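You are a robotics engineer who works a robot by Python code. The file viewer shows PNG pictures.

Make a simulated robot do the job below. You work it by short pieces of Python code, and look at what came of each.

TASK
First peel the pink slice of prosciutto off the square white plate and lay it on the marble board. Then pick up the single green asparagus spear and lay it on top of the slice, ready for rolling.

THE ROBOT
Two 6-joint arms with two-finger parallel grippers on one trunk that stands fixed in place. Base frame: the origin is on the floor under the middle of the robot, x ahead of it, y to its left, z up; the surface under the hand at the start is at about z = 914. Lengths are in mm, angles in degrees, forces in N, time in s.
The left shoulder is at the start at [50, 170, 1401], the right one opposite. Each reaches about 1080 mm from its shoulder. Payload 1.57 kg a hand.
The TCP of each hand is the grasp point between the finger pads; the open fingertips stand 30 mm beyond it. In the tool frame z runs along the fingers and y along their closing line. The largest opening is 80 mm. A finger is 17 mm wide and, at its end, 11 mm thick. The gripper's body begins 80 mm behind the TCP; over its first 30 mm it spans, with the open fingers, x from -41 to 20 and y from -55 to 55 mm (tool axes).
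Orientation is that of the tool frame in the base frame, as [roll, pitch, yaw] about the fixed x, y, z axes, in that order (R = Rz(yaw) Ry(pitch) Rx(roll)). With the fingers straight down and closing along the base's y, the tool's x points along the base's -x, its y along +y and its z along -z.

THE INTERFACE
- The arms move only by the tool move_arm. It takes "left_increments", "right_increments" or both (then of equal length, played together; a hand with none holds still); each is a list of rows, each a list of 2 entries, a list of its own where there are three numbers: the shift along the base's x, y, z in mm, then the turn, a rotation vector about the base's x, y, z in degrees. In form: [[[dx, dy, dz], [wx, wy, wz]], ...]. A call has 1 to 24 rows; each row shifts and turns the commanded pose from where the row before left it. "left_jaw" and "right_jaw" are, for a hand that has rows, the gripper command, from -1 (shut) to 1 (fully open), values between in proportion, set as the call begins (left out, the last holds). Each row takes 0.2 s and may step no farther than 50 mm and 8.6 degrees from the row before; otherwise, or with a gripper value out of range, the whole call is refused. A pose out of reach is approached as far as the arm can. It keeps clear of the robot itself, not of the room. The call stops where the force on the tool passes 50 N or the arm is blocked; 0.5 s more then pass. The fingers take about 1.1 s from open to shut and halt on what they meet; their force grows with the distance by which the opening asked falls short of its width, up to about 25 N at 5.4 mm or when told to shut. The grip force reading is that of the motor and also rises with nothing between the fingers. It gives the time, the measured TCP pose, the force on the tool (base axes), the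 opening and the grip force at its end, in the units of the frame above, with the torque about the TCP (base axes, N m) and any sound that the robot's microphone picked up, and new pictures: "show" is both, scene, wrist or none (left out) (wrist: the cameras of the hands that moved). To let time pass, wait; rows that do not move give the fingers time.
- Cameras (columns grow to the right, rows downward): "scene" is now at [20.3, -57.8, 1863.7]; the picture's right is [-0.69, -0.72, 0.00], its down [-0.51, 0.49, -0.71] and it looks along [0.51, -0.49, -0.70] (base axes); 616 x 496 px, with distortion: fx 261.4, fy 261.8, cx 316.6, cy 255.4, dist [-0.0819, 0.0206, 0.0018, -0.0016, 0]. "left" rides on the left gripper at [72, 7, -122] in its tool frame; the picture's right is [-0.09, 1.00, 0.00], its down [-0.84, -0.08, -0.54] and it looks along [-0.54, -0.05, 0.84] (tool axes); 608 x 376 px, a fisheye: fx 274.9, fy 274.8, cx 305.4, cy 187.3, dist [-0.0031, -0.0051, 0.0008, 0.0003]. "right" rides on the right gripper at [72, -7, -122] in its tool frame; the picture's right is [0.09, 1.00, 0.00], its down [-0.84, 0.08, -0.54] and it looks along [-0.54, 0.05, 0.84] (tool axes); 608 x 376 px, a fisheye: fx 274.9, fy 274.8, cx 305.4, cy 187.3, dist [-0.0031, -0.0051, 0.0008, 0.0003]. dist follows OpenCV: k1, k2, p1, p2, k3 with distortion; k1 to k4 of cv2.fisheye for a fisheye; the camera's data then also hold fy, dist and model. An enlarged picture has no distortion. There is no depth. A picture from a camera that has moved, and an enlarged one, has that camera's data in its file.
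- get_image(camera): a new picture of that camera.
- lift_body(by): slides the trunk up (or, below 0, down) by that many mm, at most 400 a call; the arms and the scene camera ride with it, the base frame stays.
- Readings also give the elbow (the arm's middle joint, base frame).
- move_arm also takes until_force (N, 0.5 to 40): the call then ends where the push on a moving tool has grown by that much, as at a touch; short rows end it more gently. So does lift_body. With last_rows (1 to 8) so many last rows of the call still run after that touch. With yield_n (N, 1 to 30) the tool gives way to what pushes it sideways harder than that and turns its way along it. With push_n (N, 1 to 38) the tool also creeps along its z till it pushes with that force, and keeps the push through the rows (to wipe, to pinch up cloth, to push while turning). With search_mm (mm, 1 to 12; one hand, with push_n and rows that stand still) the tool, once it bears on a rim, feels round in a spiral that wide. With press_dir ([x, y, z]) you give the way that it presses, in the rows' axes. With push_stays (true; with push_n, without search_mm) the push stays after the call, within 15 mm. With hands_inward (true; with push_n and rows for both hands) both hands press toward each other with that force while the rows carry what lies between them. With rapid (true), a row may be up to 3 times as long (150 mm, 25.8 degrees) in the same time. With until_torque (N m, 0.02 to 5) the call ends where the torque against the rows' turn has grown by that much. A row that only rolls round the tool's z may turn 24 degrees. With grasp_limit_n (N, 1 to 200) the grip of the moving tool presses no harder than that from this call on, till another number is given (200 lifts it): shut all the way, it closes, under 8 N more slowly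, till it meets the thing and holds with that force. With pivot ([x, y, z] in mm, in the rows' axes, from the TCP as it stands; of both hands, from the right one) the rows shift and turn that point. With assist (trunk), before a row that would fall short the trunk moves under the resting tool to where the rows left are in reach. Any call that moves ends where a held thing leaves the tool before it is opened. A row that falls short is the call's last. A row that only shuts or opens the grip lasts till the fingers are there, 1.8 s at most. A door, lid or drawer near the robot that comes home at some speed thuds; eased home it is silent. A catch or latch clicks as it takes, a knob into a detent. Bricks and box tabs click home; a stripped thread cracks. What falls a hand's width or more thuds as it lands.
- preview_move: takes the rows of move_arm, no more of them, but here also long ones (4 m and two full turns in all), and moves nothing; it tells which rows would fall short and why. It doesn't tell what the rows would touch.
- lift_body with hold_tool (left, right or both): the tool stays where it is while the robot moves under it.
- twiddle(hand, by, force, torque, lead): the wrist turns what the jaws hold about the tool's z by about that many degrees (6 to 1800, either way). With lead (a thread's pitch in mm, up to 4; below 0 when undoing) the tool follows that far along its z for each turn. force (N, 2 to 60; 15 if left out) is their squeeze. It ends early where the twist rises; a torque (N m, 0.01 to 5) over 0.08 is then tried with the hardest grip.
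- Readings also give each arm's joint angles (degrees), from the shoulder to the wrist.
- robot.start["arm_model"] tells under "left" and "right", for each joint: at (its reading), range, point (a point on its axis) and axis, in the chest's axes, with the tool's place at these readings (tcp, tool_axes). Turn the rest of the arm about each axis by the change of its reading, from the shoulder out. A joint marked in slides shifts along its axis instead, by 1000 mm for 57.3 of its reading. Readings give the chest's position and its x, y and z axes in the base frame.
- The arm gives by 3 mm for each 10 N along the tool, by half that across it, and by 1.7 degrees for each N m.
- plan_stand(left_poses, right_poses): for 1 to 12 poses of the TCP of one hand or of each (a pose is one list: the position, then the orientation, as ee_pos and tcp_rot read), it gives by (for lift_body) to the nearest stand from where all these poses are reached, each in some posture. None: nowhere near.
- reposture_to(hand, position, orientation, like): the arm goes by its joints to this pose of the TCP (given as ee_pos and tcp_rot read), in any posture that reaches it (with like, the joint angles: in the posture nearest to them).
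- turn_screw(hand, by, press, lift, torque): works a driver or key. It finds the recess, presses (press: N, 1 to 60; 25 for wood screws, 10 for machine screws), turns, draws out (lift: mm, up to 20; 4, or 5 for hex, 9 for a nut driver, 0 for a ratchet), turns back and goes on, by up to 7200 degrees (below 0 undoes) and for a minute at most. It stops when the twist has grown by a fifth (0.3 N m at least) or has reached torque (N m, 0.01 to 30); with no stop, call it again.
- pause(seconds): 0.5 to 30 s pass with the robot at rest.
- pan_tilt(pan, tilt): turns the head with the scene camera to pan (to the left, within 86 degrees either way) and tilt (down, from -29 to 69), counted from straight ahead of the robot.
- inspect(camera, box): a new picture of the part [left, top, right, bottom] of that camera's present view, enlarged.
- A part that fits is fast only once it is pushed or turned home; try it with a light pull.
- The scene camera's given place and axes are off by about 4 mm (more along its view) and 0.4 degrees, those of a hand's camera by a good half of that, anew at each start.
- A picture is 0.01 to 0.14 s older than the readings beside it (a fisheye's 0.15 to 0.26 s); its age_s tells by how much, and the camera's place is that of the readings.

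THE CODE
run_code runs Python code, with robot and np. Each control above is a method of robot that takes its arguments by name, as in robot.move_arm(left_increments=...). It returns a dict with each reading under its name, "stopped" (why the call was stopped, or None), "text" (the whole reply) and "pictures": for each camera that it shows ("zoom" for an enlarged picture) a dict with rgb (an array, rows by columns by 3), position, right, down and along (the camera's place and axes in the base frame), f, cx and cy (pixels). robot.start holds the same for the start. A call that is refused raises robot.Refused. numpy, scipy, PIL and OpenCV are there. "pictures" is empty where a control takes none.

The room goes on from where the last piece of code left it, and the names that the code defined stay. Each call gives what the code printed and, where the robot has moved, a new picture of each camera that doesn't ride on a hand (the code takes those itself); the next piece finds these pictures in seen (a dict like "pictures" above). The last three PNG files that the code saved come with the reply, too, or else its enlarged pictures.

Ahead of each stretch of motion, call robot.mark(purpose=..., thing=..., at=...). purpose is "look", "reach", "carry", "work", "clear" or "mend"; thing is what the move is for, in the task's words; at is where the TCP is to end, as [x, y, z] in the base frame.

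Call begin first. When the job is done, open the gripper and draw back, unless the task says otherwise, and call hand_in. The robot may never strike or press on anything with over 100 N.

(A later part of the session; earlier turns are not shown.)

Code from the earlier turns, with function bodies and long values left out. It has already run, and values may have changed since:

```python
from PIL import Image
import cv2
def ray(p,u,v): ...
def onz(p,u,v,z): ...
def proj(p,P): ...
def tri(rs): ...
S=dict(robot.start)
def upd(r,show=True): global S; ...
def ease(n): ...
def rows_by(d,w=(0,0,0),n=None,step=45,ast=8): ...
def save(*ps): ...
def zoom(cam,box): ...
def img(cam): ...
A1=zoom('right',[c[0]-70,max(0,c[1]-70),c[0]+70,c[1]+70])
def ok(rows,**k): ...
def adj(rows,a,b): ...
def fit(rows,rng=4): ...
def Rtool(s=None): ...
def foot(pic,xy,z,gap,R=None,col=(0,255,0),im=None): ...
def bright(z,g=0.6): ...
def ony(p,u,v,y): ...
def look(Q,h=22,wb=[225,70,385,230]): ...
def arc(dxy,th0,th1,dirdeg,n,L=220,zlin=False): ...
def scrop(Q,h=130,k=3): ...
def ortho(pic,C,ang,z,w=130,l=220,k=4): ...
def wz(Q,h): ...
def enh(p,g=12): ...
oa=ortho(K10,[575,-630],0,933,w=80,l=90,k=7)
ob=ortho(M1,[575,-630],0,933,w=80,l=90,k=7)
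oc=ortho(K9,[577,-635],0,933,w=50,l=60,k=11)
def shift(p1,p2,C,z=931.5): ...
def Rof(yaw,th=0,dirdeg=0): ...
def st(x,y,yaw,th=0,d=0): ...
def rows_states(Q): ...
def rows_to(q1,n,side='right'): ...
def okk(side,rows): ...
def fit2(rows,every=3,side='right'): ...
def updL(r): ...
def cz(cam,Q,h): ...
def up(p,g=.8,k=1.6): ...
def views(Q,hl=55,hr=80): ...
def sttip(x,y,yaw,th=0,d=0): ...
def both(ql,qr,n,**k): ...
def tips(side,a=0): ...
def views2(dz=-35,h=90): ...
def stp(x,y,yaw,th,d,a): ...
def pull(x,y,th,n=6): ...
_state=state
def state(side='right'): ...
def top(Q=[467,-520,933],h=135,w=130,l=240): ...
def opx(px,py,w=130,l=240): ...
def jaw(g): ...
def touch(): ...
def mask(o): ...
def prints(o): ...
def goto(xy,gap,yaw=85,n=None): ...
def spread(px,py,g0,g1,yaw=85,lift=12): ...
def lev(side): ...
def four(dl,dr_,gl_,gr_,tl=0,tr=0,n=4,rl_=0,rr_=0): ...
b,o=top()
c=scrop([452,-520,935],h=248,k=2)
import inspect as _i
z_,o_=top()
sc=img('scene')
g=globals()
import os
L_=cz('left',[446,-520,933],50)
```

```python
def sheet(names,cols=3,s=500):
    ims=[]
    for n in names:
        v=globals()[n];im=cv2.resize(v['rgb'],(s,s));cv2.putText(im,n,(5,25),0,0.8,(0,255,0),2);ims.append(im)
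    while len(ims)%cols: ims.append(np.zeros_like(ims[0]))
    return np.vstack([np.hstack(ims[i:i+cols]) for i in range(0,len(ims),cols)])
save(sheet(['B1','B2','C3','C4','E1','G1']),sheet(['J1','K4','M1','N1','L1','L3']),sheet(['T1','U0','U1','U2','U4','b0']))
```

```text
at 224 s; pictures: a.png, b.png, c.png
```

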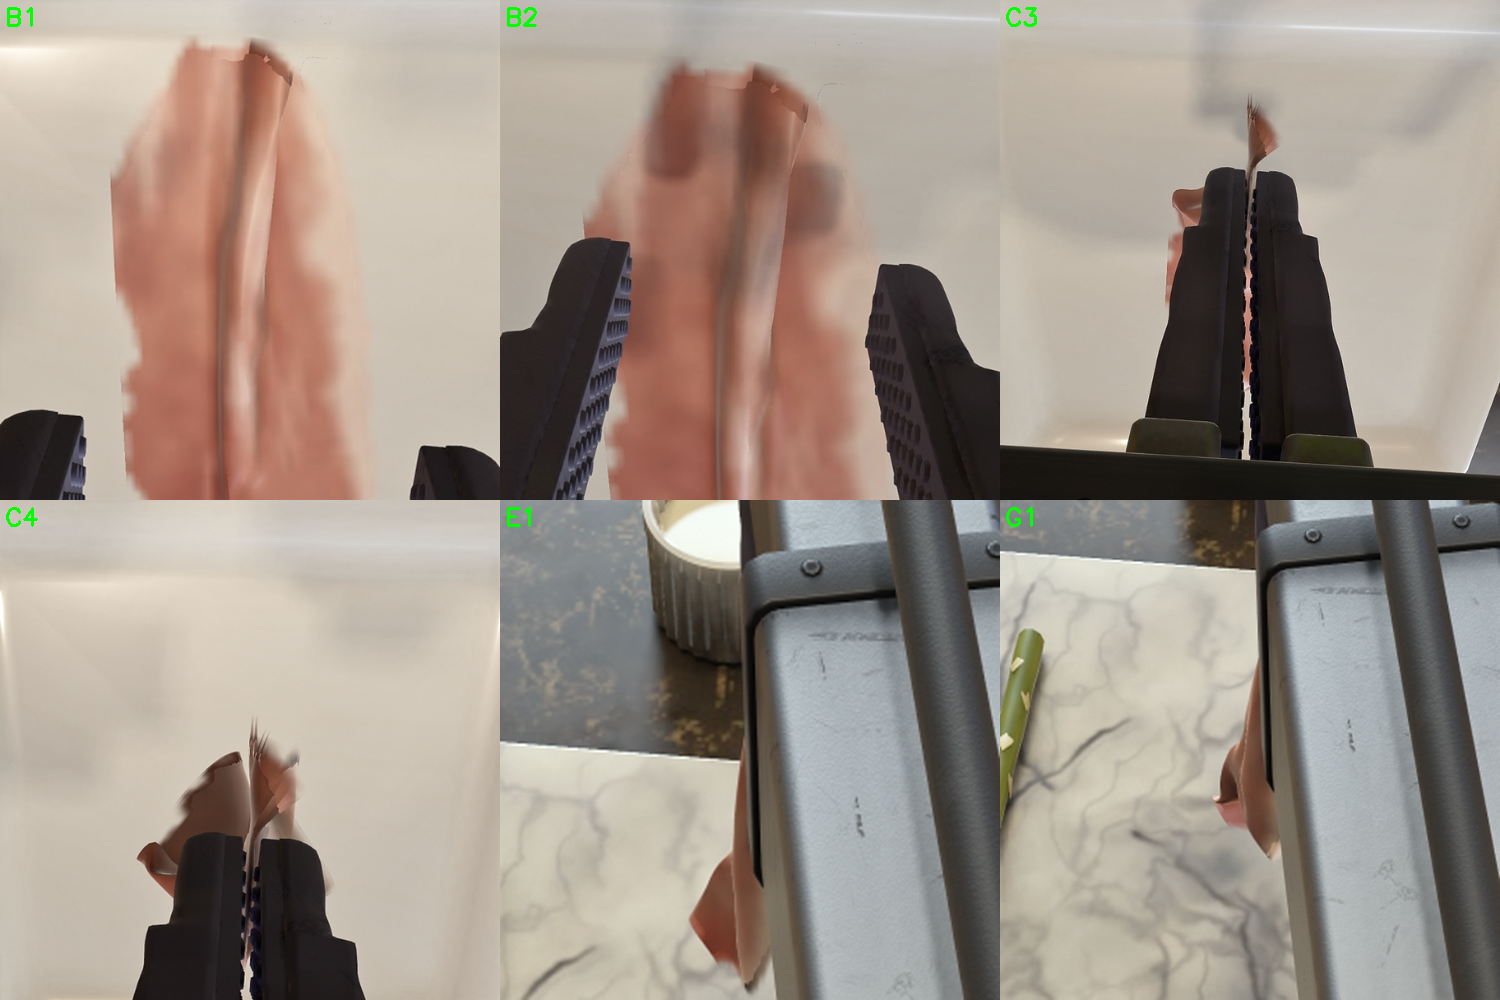

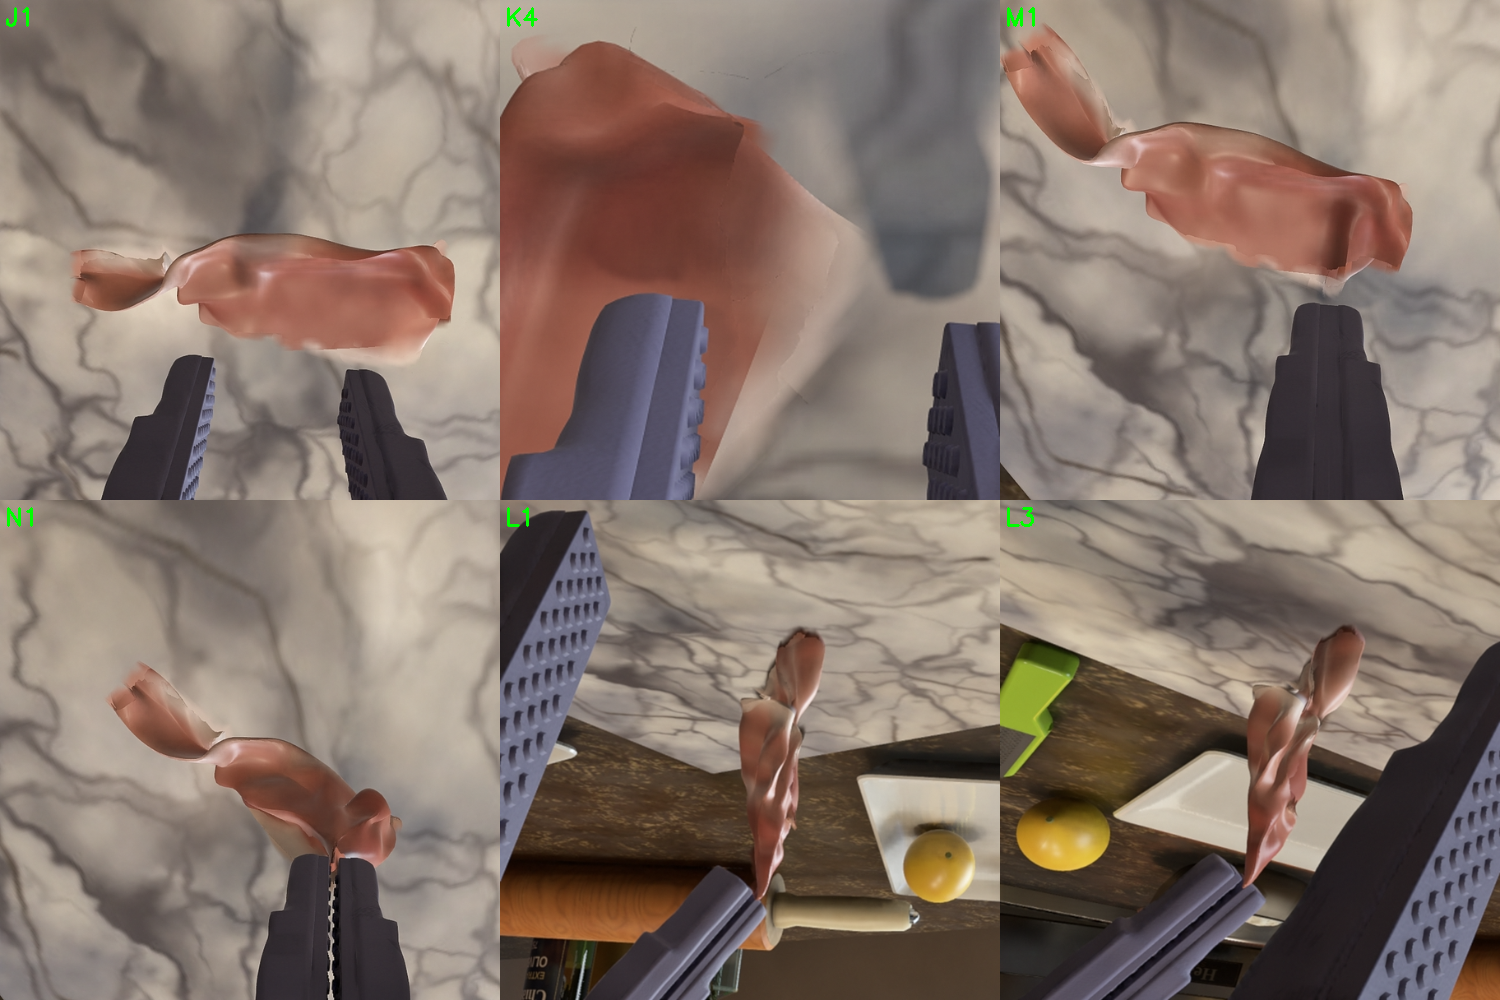

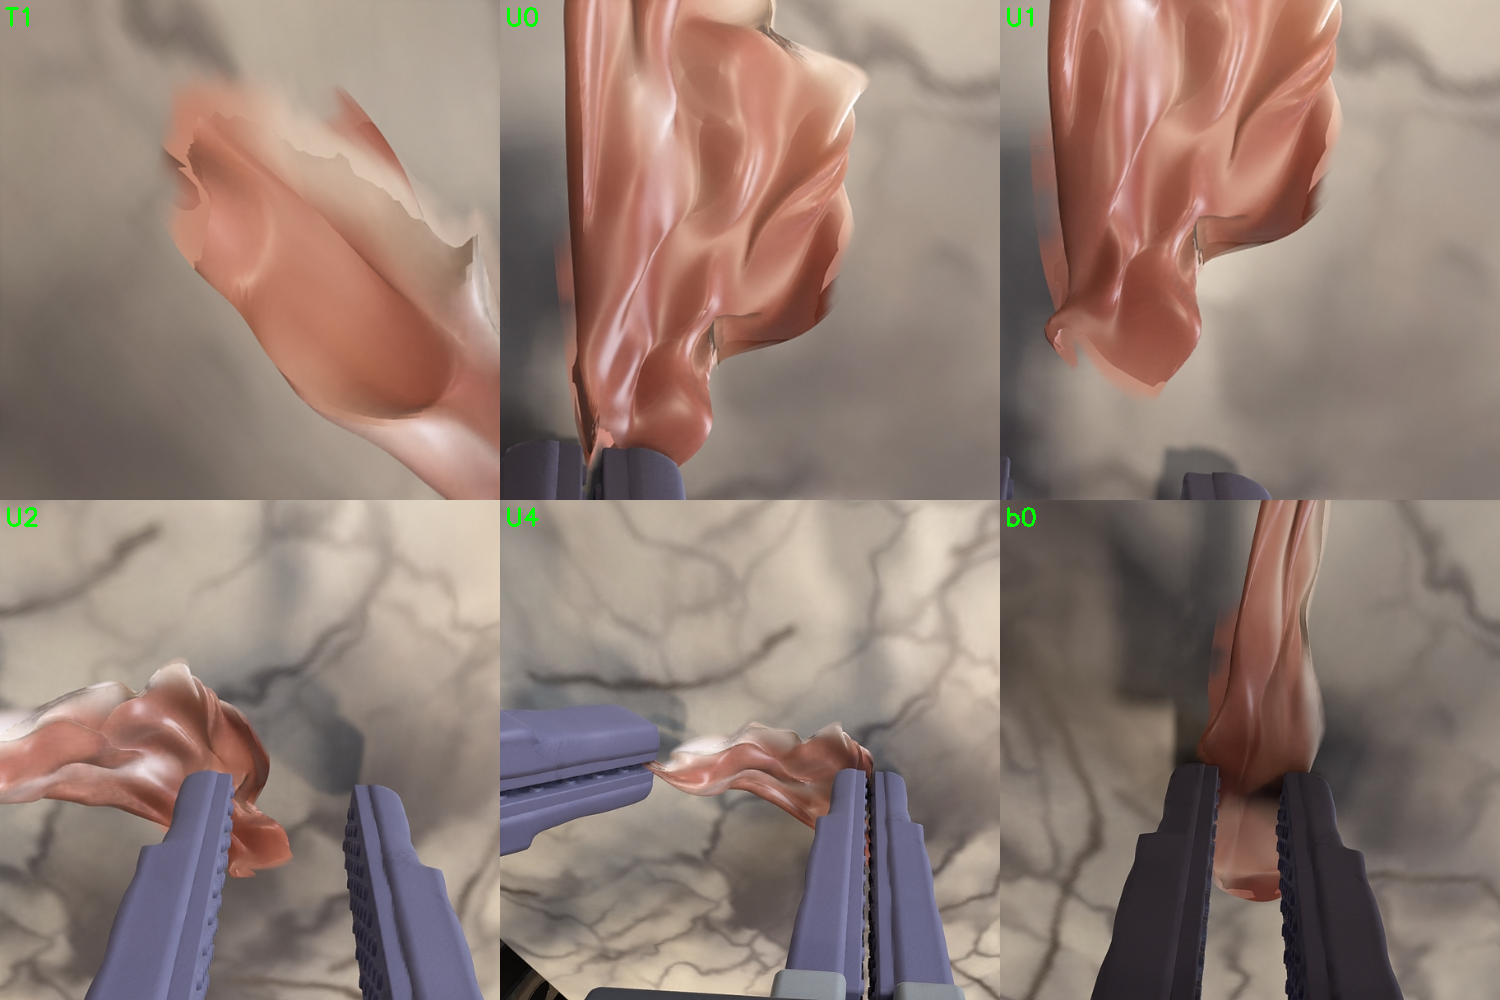

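```python
Q=[446,-520,933]
R_=cz('right',Q,110);L_=cz('left',Q,50)
c=proj(img('scene'),Q);H_=zoom('scene',[c[0]-26,c[1]-21,c[0]+26,c[1]+21])
print(R_['position'],L_['position'],H_['position'])
os_=[ortho(p,[446,-520],-82,932,w=100,l=150,k=5) for p in (R_,L_,H_)]
save(np.hstack(os_),H_,cz('right',[*opx(170,300)[:2],934],40))
```

```text
[ 452.7 -551.4 1132.2] [ 632.  -184.  1076.2] [  20.   -59.  1663.4]
at 224 s; pictures: a.png, b.png, c.png
```

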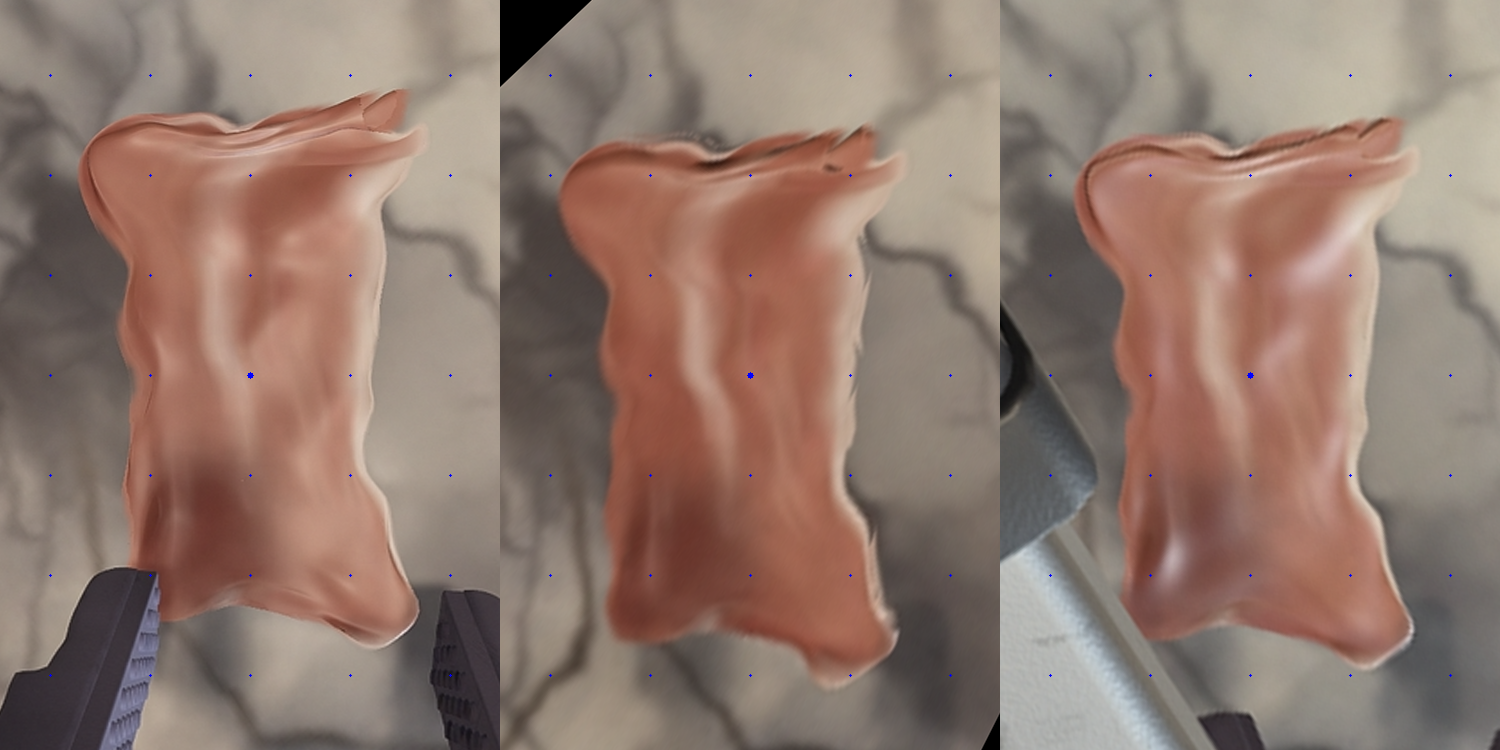

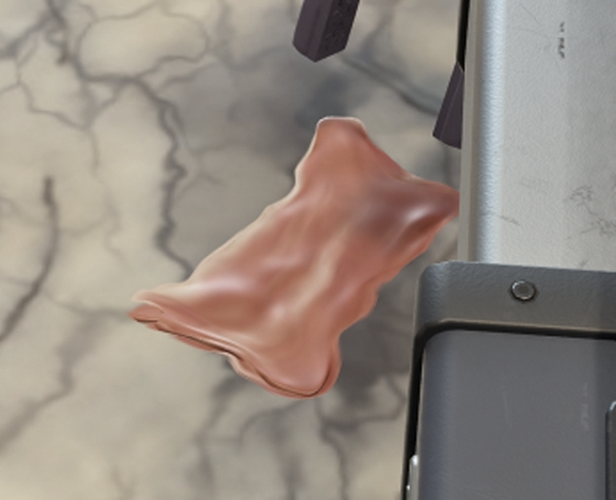

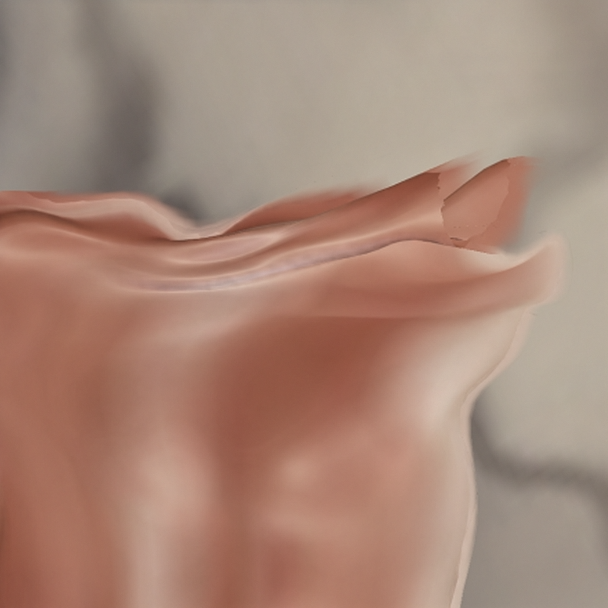

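```python
import time
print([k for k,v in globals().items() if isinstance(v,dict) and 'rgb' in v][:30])
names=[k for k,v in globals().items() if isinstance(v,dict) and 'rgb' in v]
i=names.index('B2')
save(sheet(names[max(0,i-11):i+1],cols=4,s=400))
print(sorted(os.listdir('pics'))[:10],len(os.listdir('pics')))
```

```text
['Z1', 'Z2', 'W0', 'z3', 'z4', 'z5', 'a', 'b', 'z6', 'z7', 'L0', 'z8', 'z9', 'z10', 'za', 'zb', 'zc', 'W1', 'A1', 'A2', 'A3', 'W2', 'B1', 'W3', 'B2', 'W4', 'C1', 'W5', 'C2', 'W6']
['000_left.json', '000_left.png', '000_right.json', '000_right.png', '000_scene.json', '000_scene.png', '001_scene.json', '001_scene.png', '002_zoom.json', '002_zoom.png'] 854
at 224 s; pictures: a.png
```

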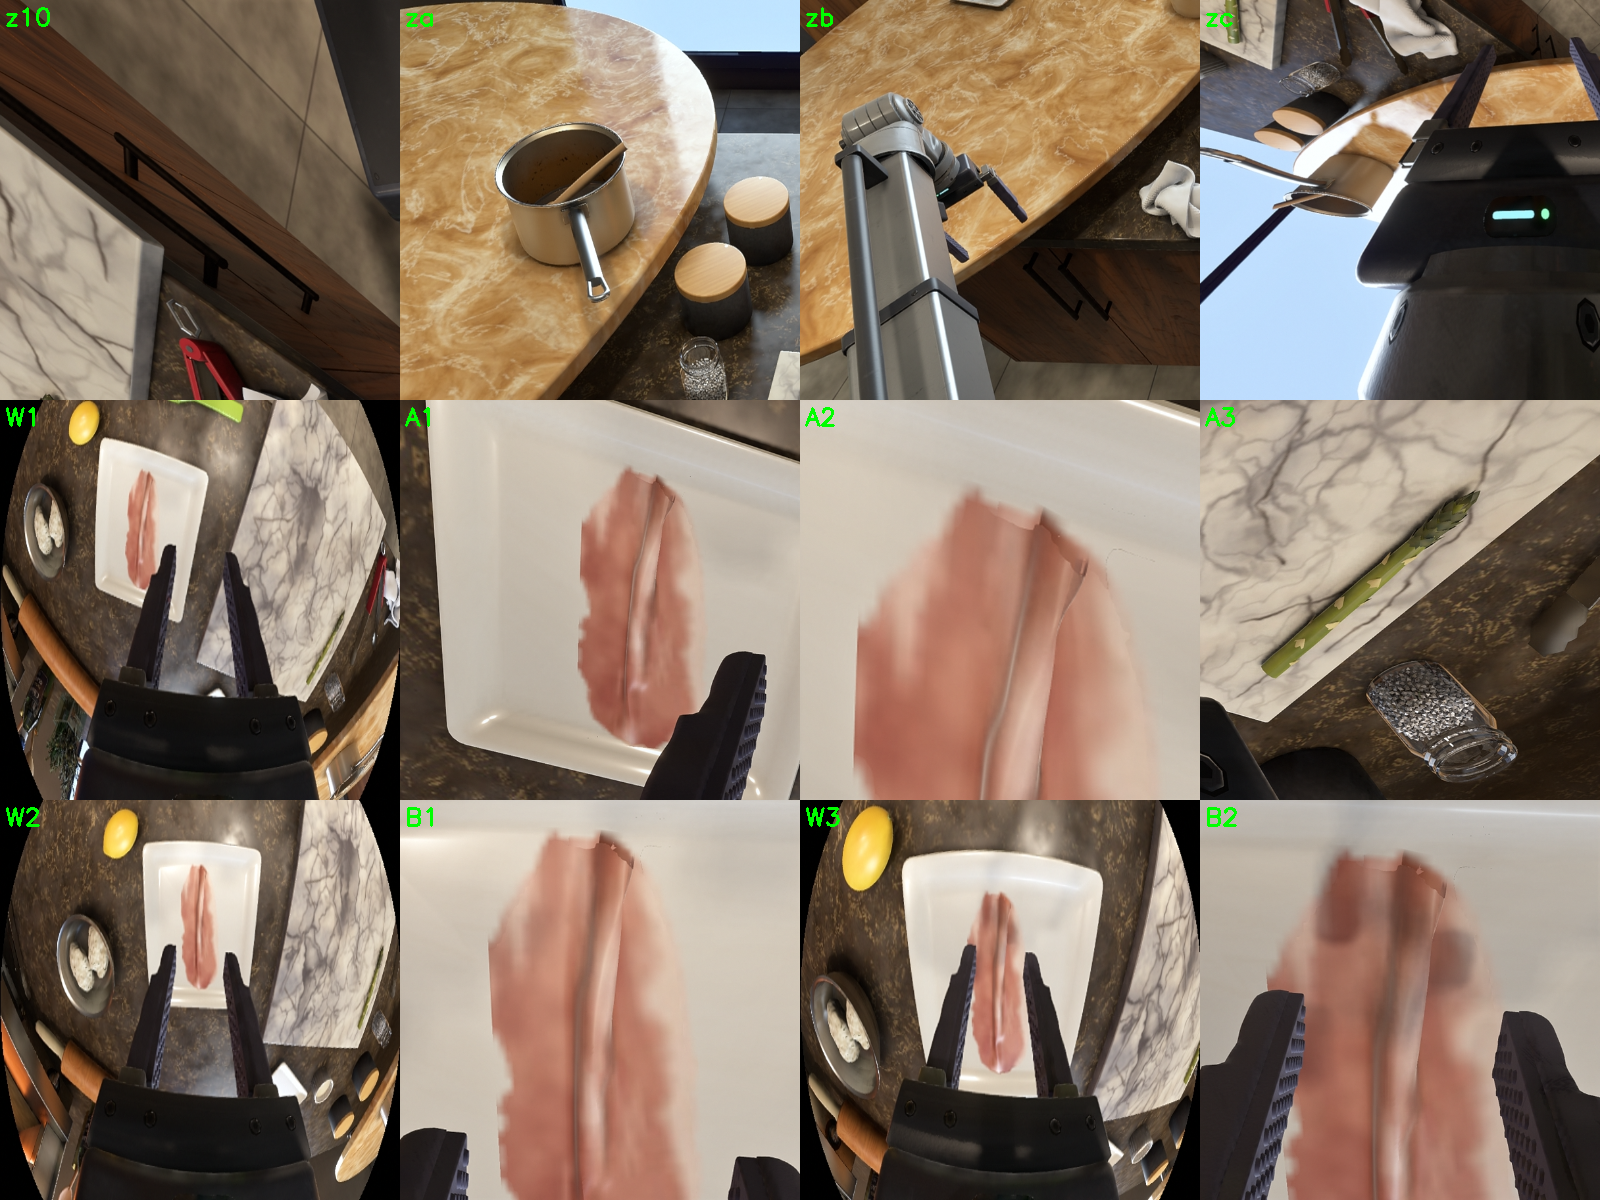

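```python
import json
fs=sorted(f for f in os.listdir('pics') if f.endswith('zoom.json'))
print(json.load(open('pics/'+fs[-1])))
def load(f):
    d=json.load(open('pics/'+f));d['rgb']=np.array(Image.open('pics/'+f.replace('json','png')).convert('RGB'));return d
sel=[]
for f in fs:
    d=json.load(open('pics/'+f))
    sel.append((f[:3],np.round(d['position']).astype(int).tolist(),int(d['f'])))
print(sel[60:])
```

```text
{'position': [20.5, -58.1, 1734.7], 'right': [-0.6923, -0.7216, 0.0], 'down': [-0.5076, 0.487, -0.7108], 'along': [0.513, -0.492, -0.7034], 'f': 3706.6, 'cx': 358.6, 'cy': 383.0, 'age_s': 0.046}
[('188', [501, -336, 1068], 701), ('188', [456, -525, 1106], 623), ('188', [20, -59, 1648], 3706), ('188', [456, -525, 1106], 1423), ('189', [456, -524, 1128], 1599), ('189', [20, -59, 1671], 3706), ('189', [194, -789, 1260], 1064), ('190', [20, -59, 1825], 1152), ('192', [194, -789, 1261], 1987), ('202', [555, -503, 1108], 865), ('203', [20, -59, 1670], 3706), ('206', [554, -499, 1086], 1099), ('206', [554, -498, 1086], 545), ('206', [499, -322, 1064], 1342), ('210', [539, -575, 1104], 516), ('211', [20, -59, 1658], 3706), ('215', [531, -604, 1110], 491), ('215', [20, -59, 1658], 3706), ('219', [525, -630, 1112], 470), ('220', [20, -59, 1658], 3706), ('223', [530, -612, 1112], 495), ('223', [20, -59, 1658], 3706), ('228', [553, -610, 1262], 1294), ('229', [552, -610, 1262], 1294), ('230', [21, -58, 1825], 1082), ('232', [21, -58, 1825], 3706), ('233', [552, -610, 1262], 1231), ('234', [531, -630, 1086], 397), ('234', [20, -59, 1644], 3706), ('234', [552, -610, 1262], 2268), ('235', [21, -58, 1825], 3706), ('238', [554, -610, 1192], 948), ('239', [20, -58, 1755], 2974), ('253', [456, -497, 1106], 459), ('253', [628, -185, 1080], 1344), ('256', [464, -492, 1087],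 813), ('256', [463, -492, 1087], 462), ('257', [462, -492, 1086], 461), ('257', [630, -185, 1062], 1465), ('257', [462, -492, 1086], 713), ('260', [471, -470, 1088], 462), ('261', [471, -470, 1088], 462), ('261', [630, -184, 1062], 1465), ('264', [467, -442, 1087], 488), ('264', [467, -442, 1088], 487), ('264', [630, -184, 1063], 1465), ('269', [479, -428, 1088], 494), ('269', [478, -427, 1086], 495), ('269', [628, -185, 1062], 1465), ('275', [461, -534, 1128], 462), ('275', [630, -186, 1072], 1468), ('277', [482, -612, 1190], 948), ('278', [21, -58, 1754], 2974), ('281', [21, -58, 1754], 3706), ('282', [482, -612, 1190], 2124), ('289', [462, -531, 1128], 462), ('289', [462, -531, 1107], 462), ('295', [462, -544, 1107], 461), ('295', [19, -58, 1636], 3706), ('301', [462, -553, 1107], 461), ('301', [19, -58, 1636], 3706), ('315', [425, -459, 1100], 468), ('315', [630, -182, 1075], 1344), ('319', [426, -458, 1086], 481), ('320', [426, -458, 1086], 481), ('320', [630, -182, 1061], 1334), ('324', [418, -485, 1086], 448), ('325', [419, -485, 1086], 449), ('325', [631, -181, 1061], 1334), ('329', [423, -437, 1087], 503), ('330', [423, -437, 1088], 503), ('330', [631, -181, 1061], 1334), ('335', [451, -534, 1126], 459), ('336', [630, -183, 1071], 1471), ('336', [451, -534, 1126], 768), ('337', [522, -600, 1168], 658), ('338', [21, -58, 1754], 2505), ('340', [522, -600, 1168], 1120), ('341', [21, -58, 1754], 3706), ('349', [451, -528, 1125], 459), ('353', [450, -531, 1105], 458), ('353', [18, -57, 1636], 3706), ('358', [449, -537, 1105], 456), ('359', [17, -57, 1635], 3706), ('364', [449, -538, 1105], 457), ('364', [17, -57, 1635], 3706), ('373', [450, -543, 1105], 457), ('373', [17, -57, 1635], 3706), ('381', [451, -550, 1106], 456), ('381', [18, -57, 1635], 3706), ('388', [453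, -551, 1132], 459), ('388', [453, -551, 1132], 1103), ('389', [20, -59, 1663], 3706), ('389', [453, -551, 1132], 459), ('389', [632, -184, 1076], 1618), ('389', [20, -59, 1663], 3706), ('390', [453, -551, 1132], 588), ('390', [632, -184, 1076], 1618), ('390', [20, -59, 1663], 3088), ('390', [453, -551, 1132], 1732), ('423', [449, -607, 1141], 735), ('424', [20, -58, 1703], 2727), ('427', [20, -58, 1703], 3706), ('470', [406, -612, 1093], 735), ('472', [20, -58, 1657], 3706), ('475', [407, -613, 1094], 669), ('477', [406, -613, 1153], 825), ('479', [21, -58, 1716], 3706), ('481', [406, -613, 1153], 1573), ('482', [406, -613, 1153], 1638), ('537', [516, -540, 1152], 714), ('539', [516, -540, 1152], 1534), ('541', [516, -540, 1152], 1448), ('546', [514, -539, 1088], 522), ('589', [519, -574, 1088], 514), ('593', [518, -574, 1112], 1510), ('648', [640, -602, 1113], 700), ('650', [640, -602, 1113], 1859), ('706', [555, -585, 1114], 1851), ('709', [554, -585, 1091], 1575), ('738', [548, -589, 1090], 1587), ('741', [547, -588, 1087], 1587), ('743', [547, -588, 1087], 1587), ('744', [547, -588, 1087], 618), ('747', [548, -589, 1112], 606), ('748', [548, -589, 1112], 1587), ('750', [21, -58, 1675], 3706), ('752', [548, -589, 1112], 2268), ('781', [546, -586, 1090], 1997), ('811', [546, -583, 1088], 1997), ('813', [546, -582, 1088], 1997), ('814', [546, -582, 1088], 618), ('817', [547, -584, 1137], 656), ('818', [547, -584, 1137], 1570), ('820', [21, -58, 1700], 3706), ('823', [548, -583, 1172], 877), ('824', [548, -583, 1172], 1570), ('826', [21, -58, 1735], 3706), ('895', [565, -541, 1215], 1181), ('897', [20, -58, 1735], 3706)]
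at 224 s; pictures: none, as the robot has not moved
```

```python
fs=sorted([f for f in os.listdir('pics') if 'zoom' in f and f.endswith('.json')],key=lambda f:os.path.getmtime('pics/'+f))
seq=[]
for f in fs:
    d=json.load(open('pics/'+f));p=d['position']
    if d['f']<560 and 1080<p[2]<1140 and p[0]>400: seq.append(f)
seq=seq[-37:]
ims=[]
for f in seq:
    d=load(f);o=ortho(d,[455,-525],-88,933,w=110,l=220,k=2);o=np.clip(o*1.2,0,255).astype('u1');cv2.putText(o,f[:7],(3,16),0,0.55,(0,255,0),2);ims.append(o)
print(len(ims))
while len(ims)%14: ims.append(np.zeros_like(ims[0]))
sh=[np.vstack([np.hstack(ims[i:i+7]),np.hstack(ims[i+7:i+14])]) for i in range(0,len(ims),14)]
save(*sh)
```

```text
37
at 224 s; pictures: a.png, b.png, c.png
```

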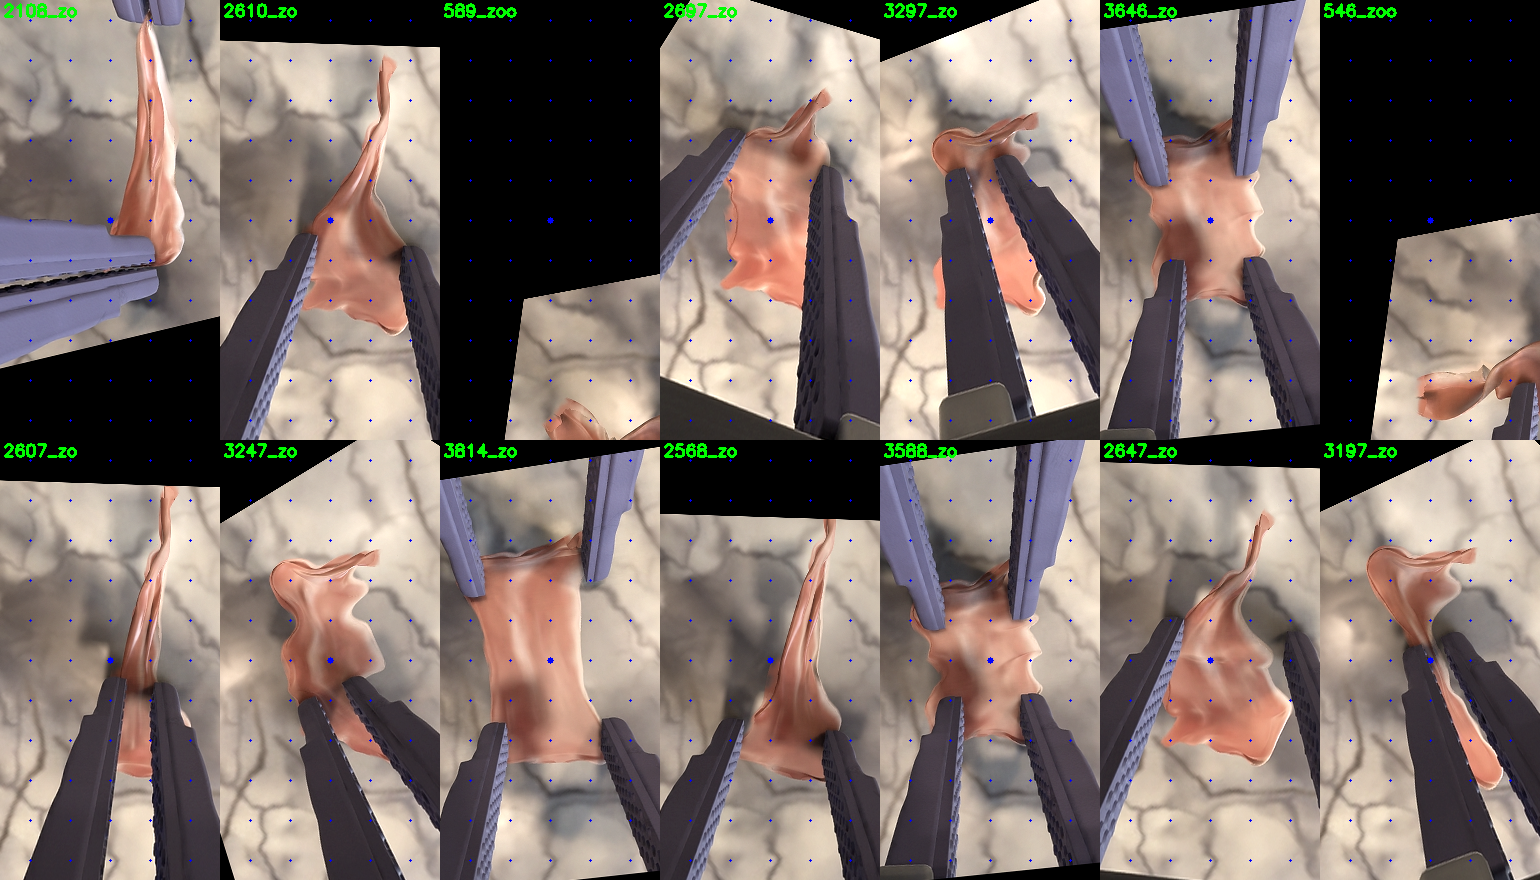

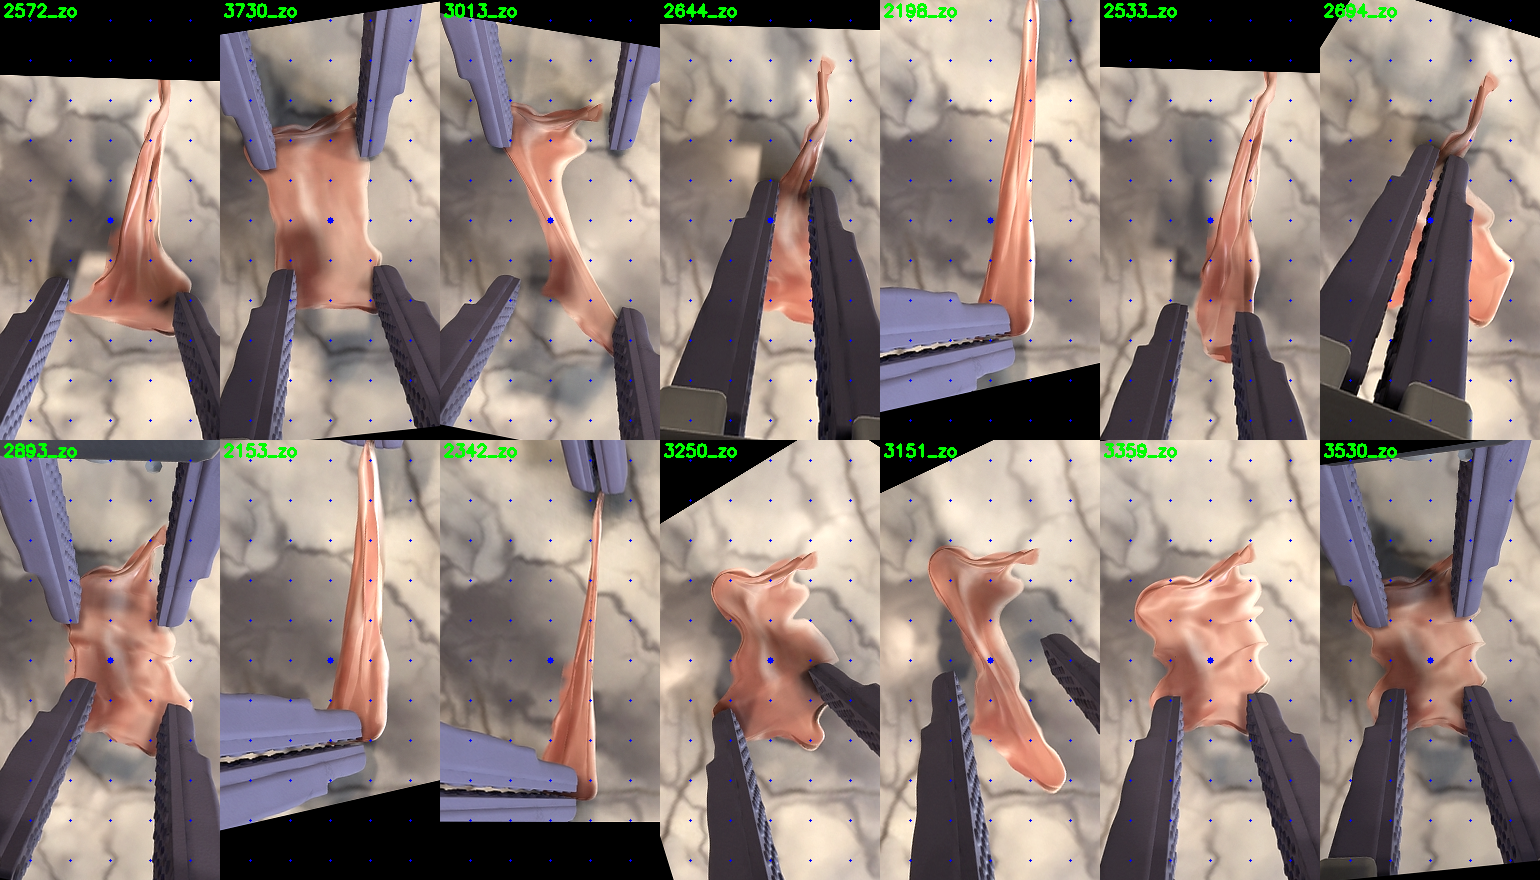

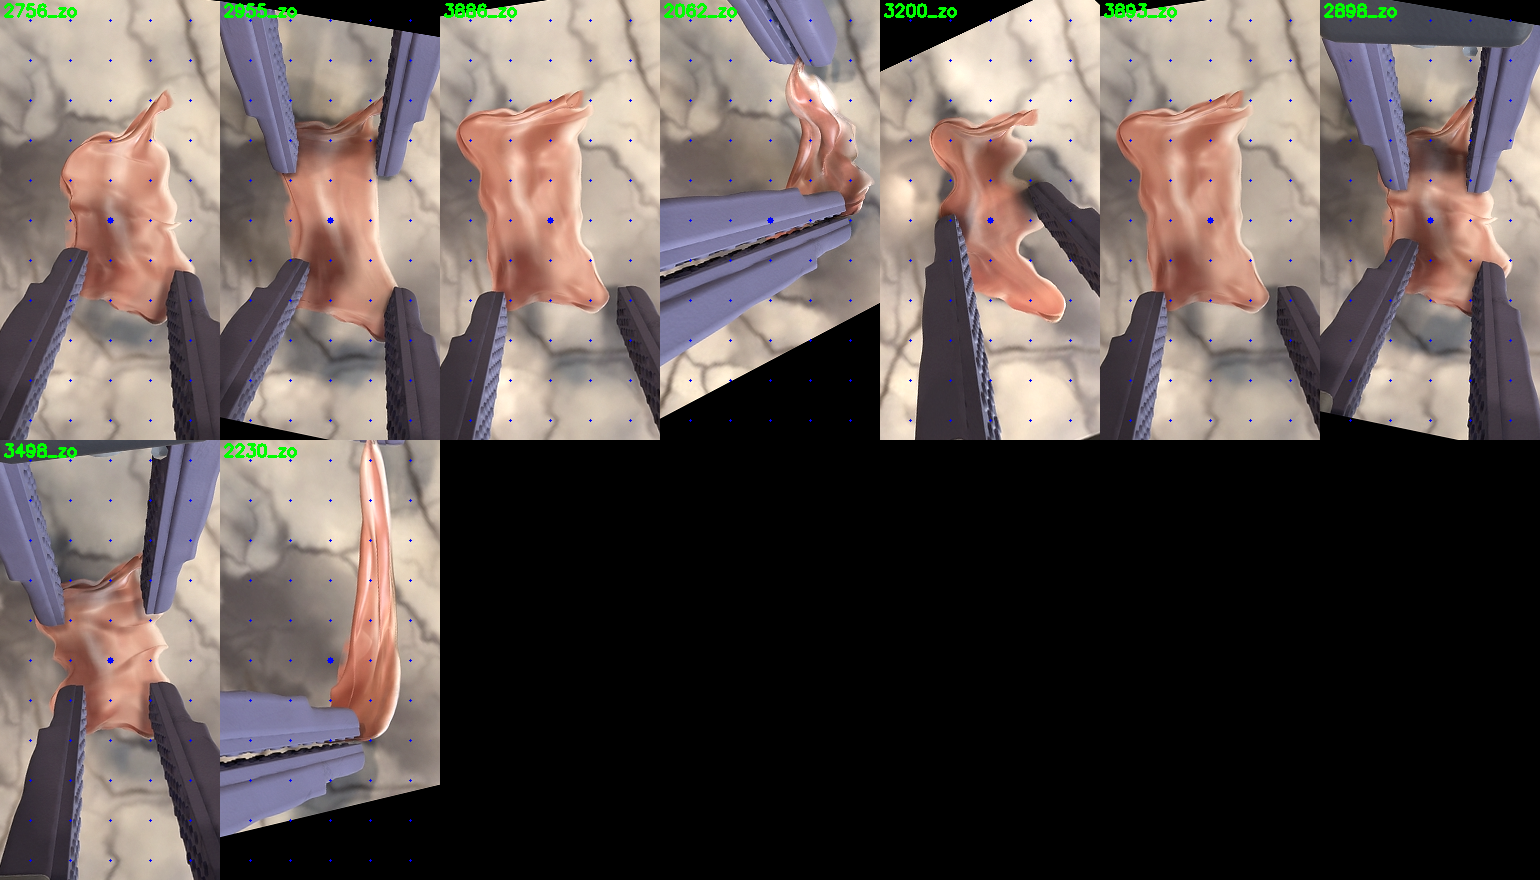

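```python
p1=onz(A1,[385,112],920);p2=onz(A1,[345,522],920);print(p1,p2)
Cc=(p1+p2)/2;an=np.degrees(np.arctan2(*(p2-p1)[[1,0]]))
def enh(o):
    f=o.astype(float)+1;v=(f[...,0]-f[...,1])/f[...,0];v=np.clip((v-0.05)/0.4,0,1)
    return cv2.applyColorMap((v*255).astype('u1'),cv2.COLORMAP_TURBO)[...,::-1]
oa=ortho(A1,Cc,an,920,w=100,l=200,k=4);ob=ortho(R_,[446,-520]+np.array([np.cos(np.radians(98)),np.sin(np.radians(98))])*35,-82,932.5,w=100,l=200,k=4)
oc=ortho(L_,[446,-520]+np.array([np.cos(np.radians(98)),np.sin(np.radians(98))])*35,-82,934.5,w=100,l=200,k=4)
save(np.hstack([oa,ob,oc]),np.hstack([enh(oa),enh(ob),enh(oc)]))
```

```text
Traceback (most recent call last):
  File "code105", line 1, in <module>
    p1=onz(A1,[385,112],920);p2=onz(A1,[345,522],920);print(p1,p2)
TypeError: onz() missing 1 required positional argument: 'z'
at 224 s; pictures: none, as the robot has not moved
```

```python
p1=onz(A1,385,112,920);p2=onz(A1,345,522,920);print(p1,p2)
Cc=(p1+p2)/2;an=np.degrees(np.arctan2(*(p2-p1)[[1,0]]))
def enh(o):
    f=o.astype(float)+1;v=(f[...,0]-f[...,1])/f[...,0];v=np.clip((v-0.05)/0.45,0,1)
    return cv2.applyColorMap((v*255).astype('u1'),cv2.COLORMAP_TURBO)[...,::-1]
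oa=ortho(A1,Cc,an,920,w=100,l=200,k=4);ob=ortho(R_,[446,-520]+np.array([np.cos(np.radians(98)),np.sin(np.radians(98))])*35,-82,932.5,w=100,l=200,k=4)
oc=ortho(L_,[446,-520]+np.array([np.cos(np.radians(98)),np.sin(np.radians(98))])*35,-82,934.5,w=100,l=200,k=4)
save(np.hstack([oa,ob,oc]),np.hstack([enh(oa),enh(ob),enh(oc)]))
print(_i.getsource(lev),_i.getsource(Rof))
```

```text
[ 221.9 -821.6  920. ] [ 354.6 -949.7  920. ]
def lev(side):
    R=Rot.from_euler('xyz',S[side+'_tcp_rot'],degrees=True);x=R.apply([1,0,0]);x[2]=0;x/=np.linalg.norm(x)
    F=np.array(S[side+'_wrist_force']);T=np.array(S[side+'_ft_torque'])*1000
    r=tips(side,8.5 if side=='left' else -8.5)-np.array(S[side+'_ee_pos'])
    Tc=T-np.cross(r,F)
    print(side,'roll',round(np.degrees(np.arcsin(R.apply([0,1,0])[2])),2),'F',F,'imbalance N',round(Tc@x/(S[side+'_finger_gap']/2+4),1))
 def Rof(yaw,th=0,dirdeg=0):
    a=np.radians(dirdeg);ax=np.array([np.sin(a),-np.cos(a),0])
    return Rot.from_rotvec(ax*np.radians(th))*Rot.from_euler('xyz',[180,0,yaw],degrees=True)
at 224 s; pictures: a.png, b.png
```

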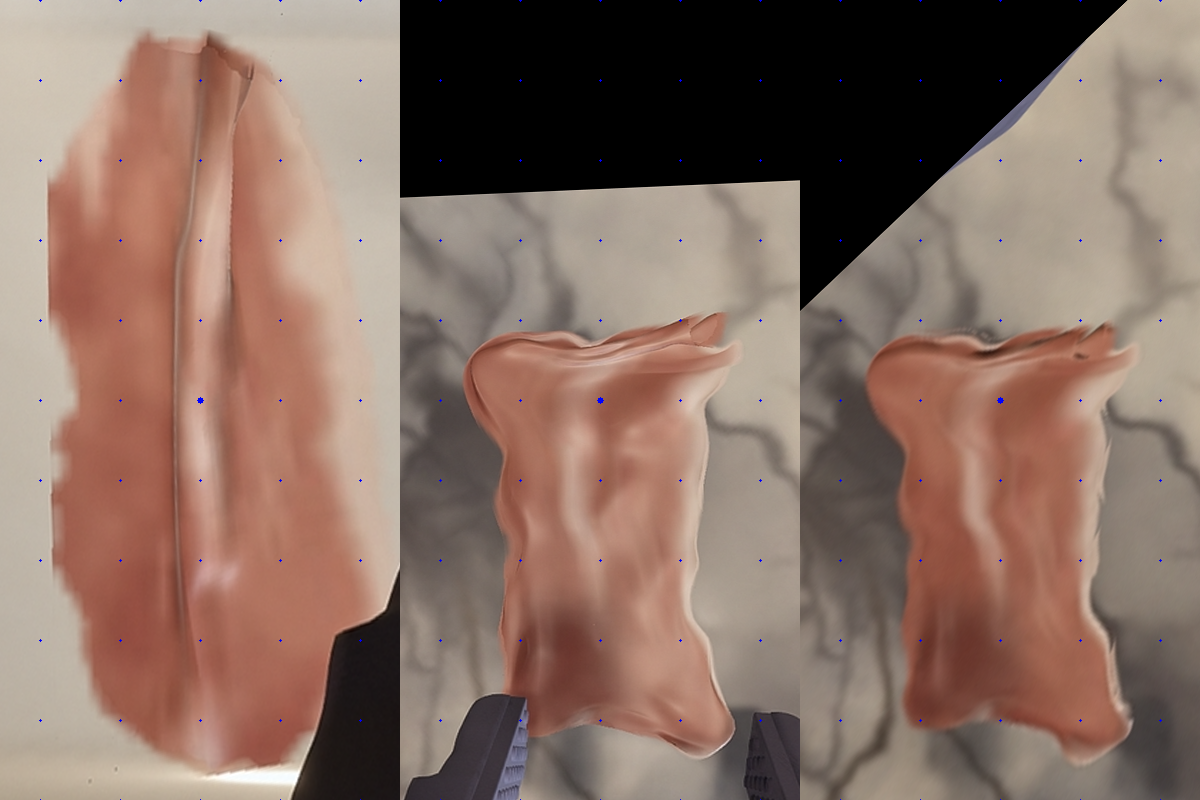

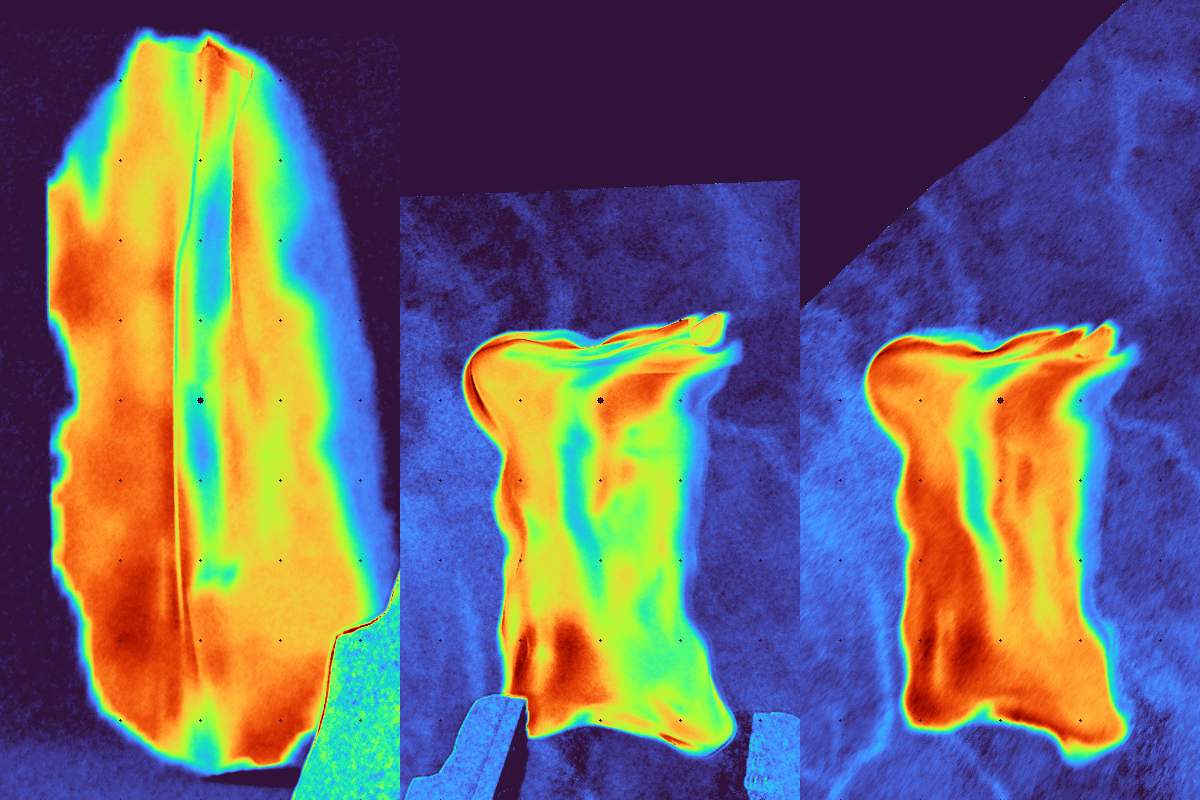

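```python
ims=[]
for n in ['F5','F6','F8','J1','K3','M1','K14','N1','N3','U2']:
    d=globals()[n];o=ortho(d,[475,-530],-88,934,w=150,l=230,k=2);o=np.clip(o*1.2,0,255).astype('u1');cv2.putText(o,n,(3,16),0,0.55,(0,255,0),2);ims.append(o)
a_=np.vstack([np.hstack(ims[:5]),np.hstack(ims[5:])])
save(a_,sheet(['H5','H6','H8','H9','H10','H11','H12','H13','H14','L1','L2','N6'],cols=4,s=400),sheet(['C1','C2','C5','D1','D2','D4','F1','F2','F3','F4','G3','G4'],cols=4,s=400))
```

```text
at 224 s; pictures: a.png, b.png, c.png
```

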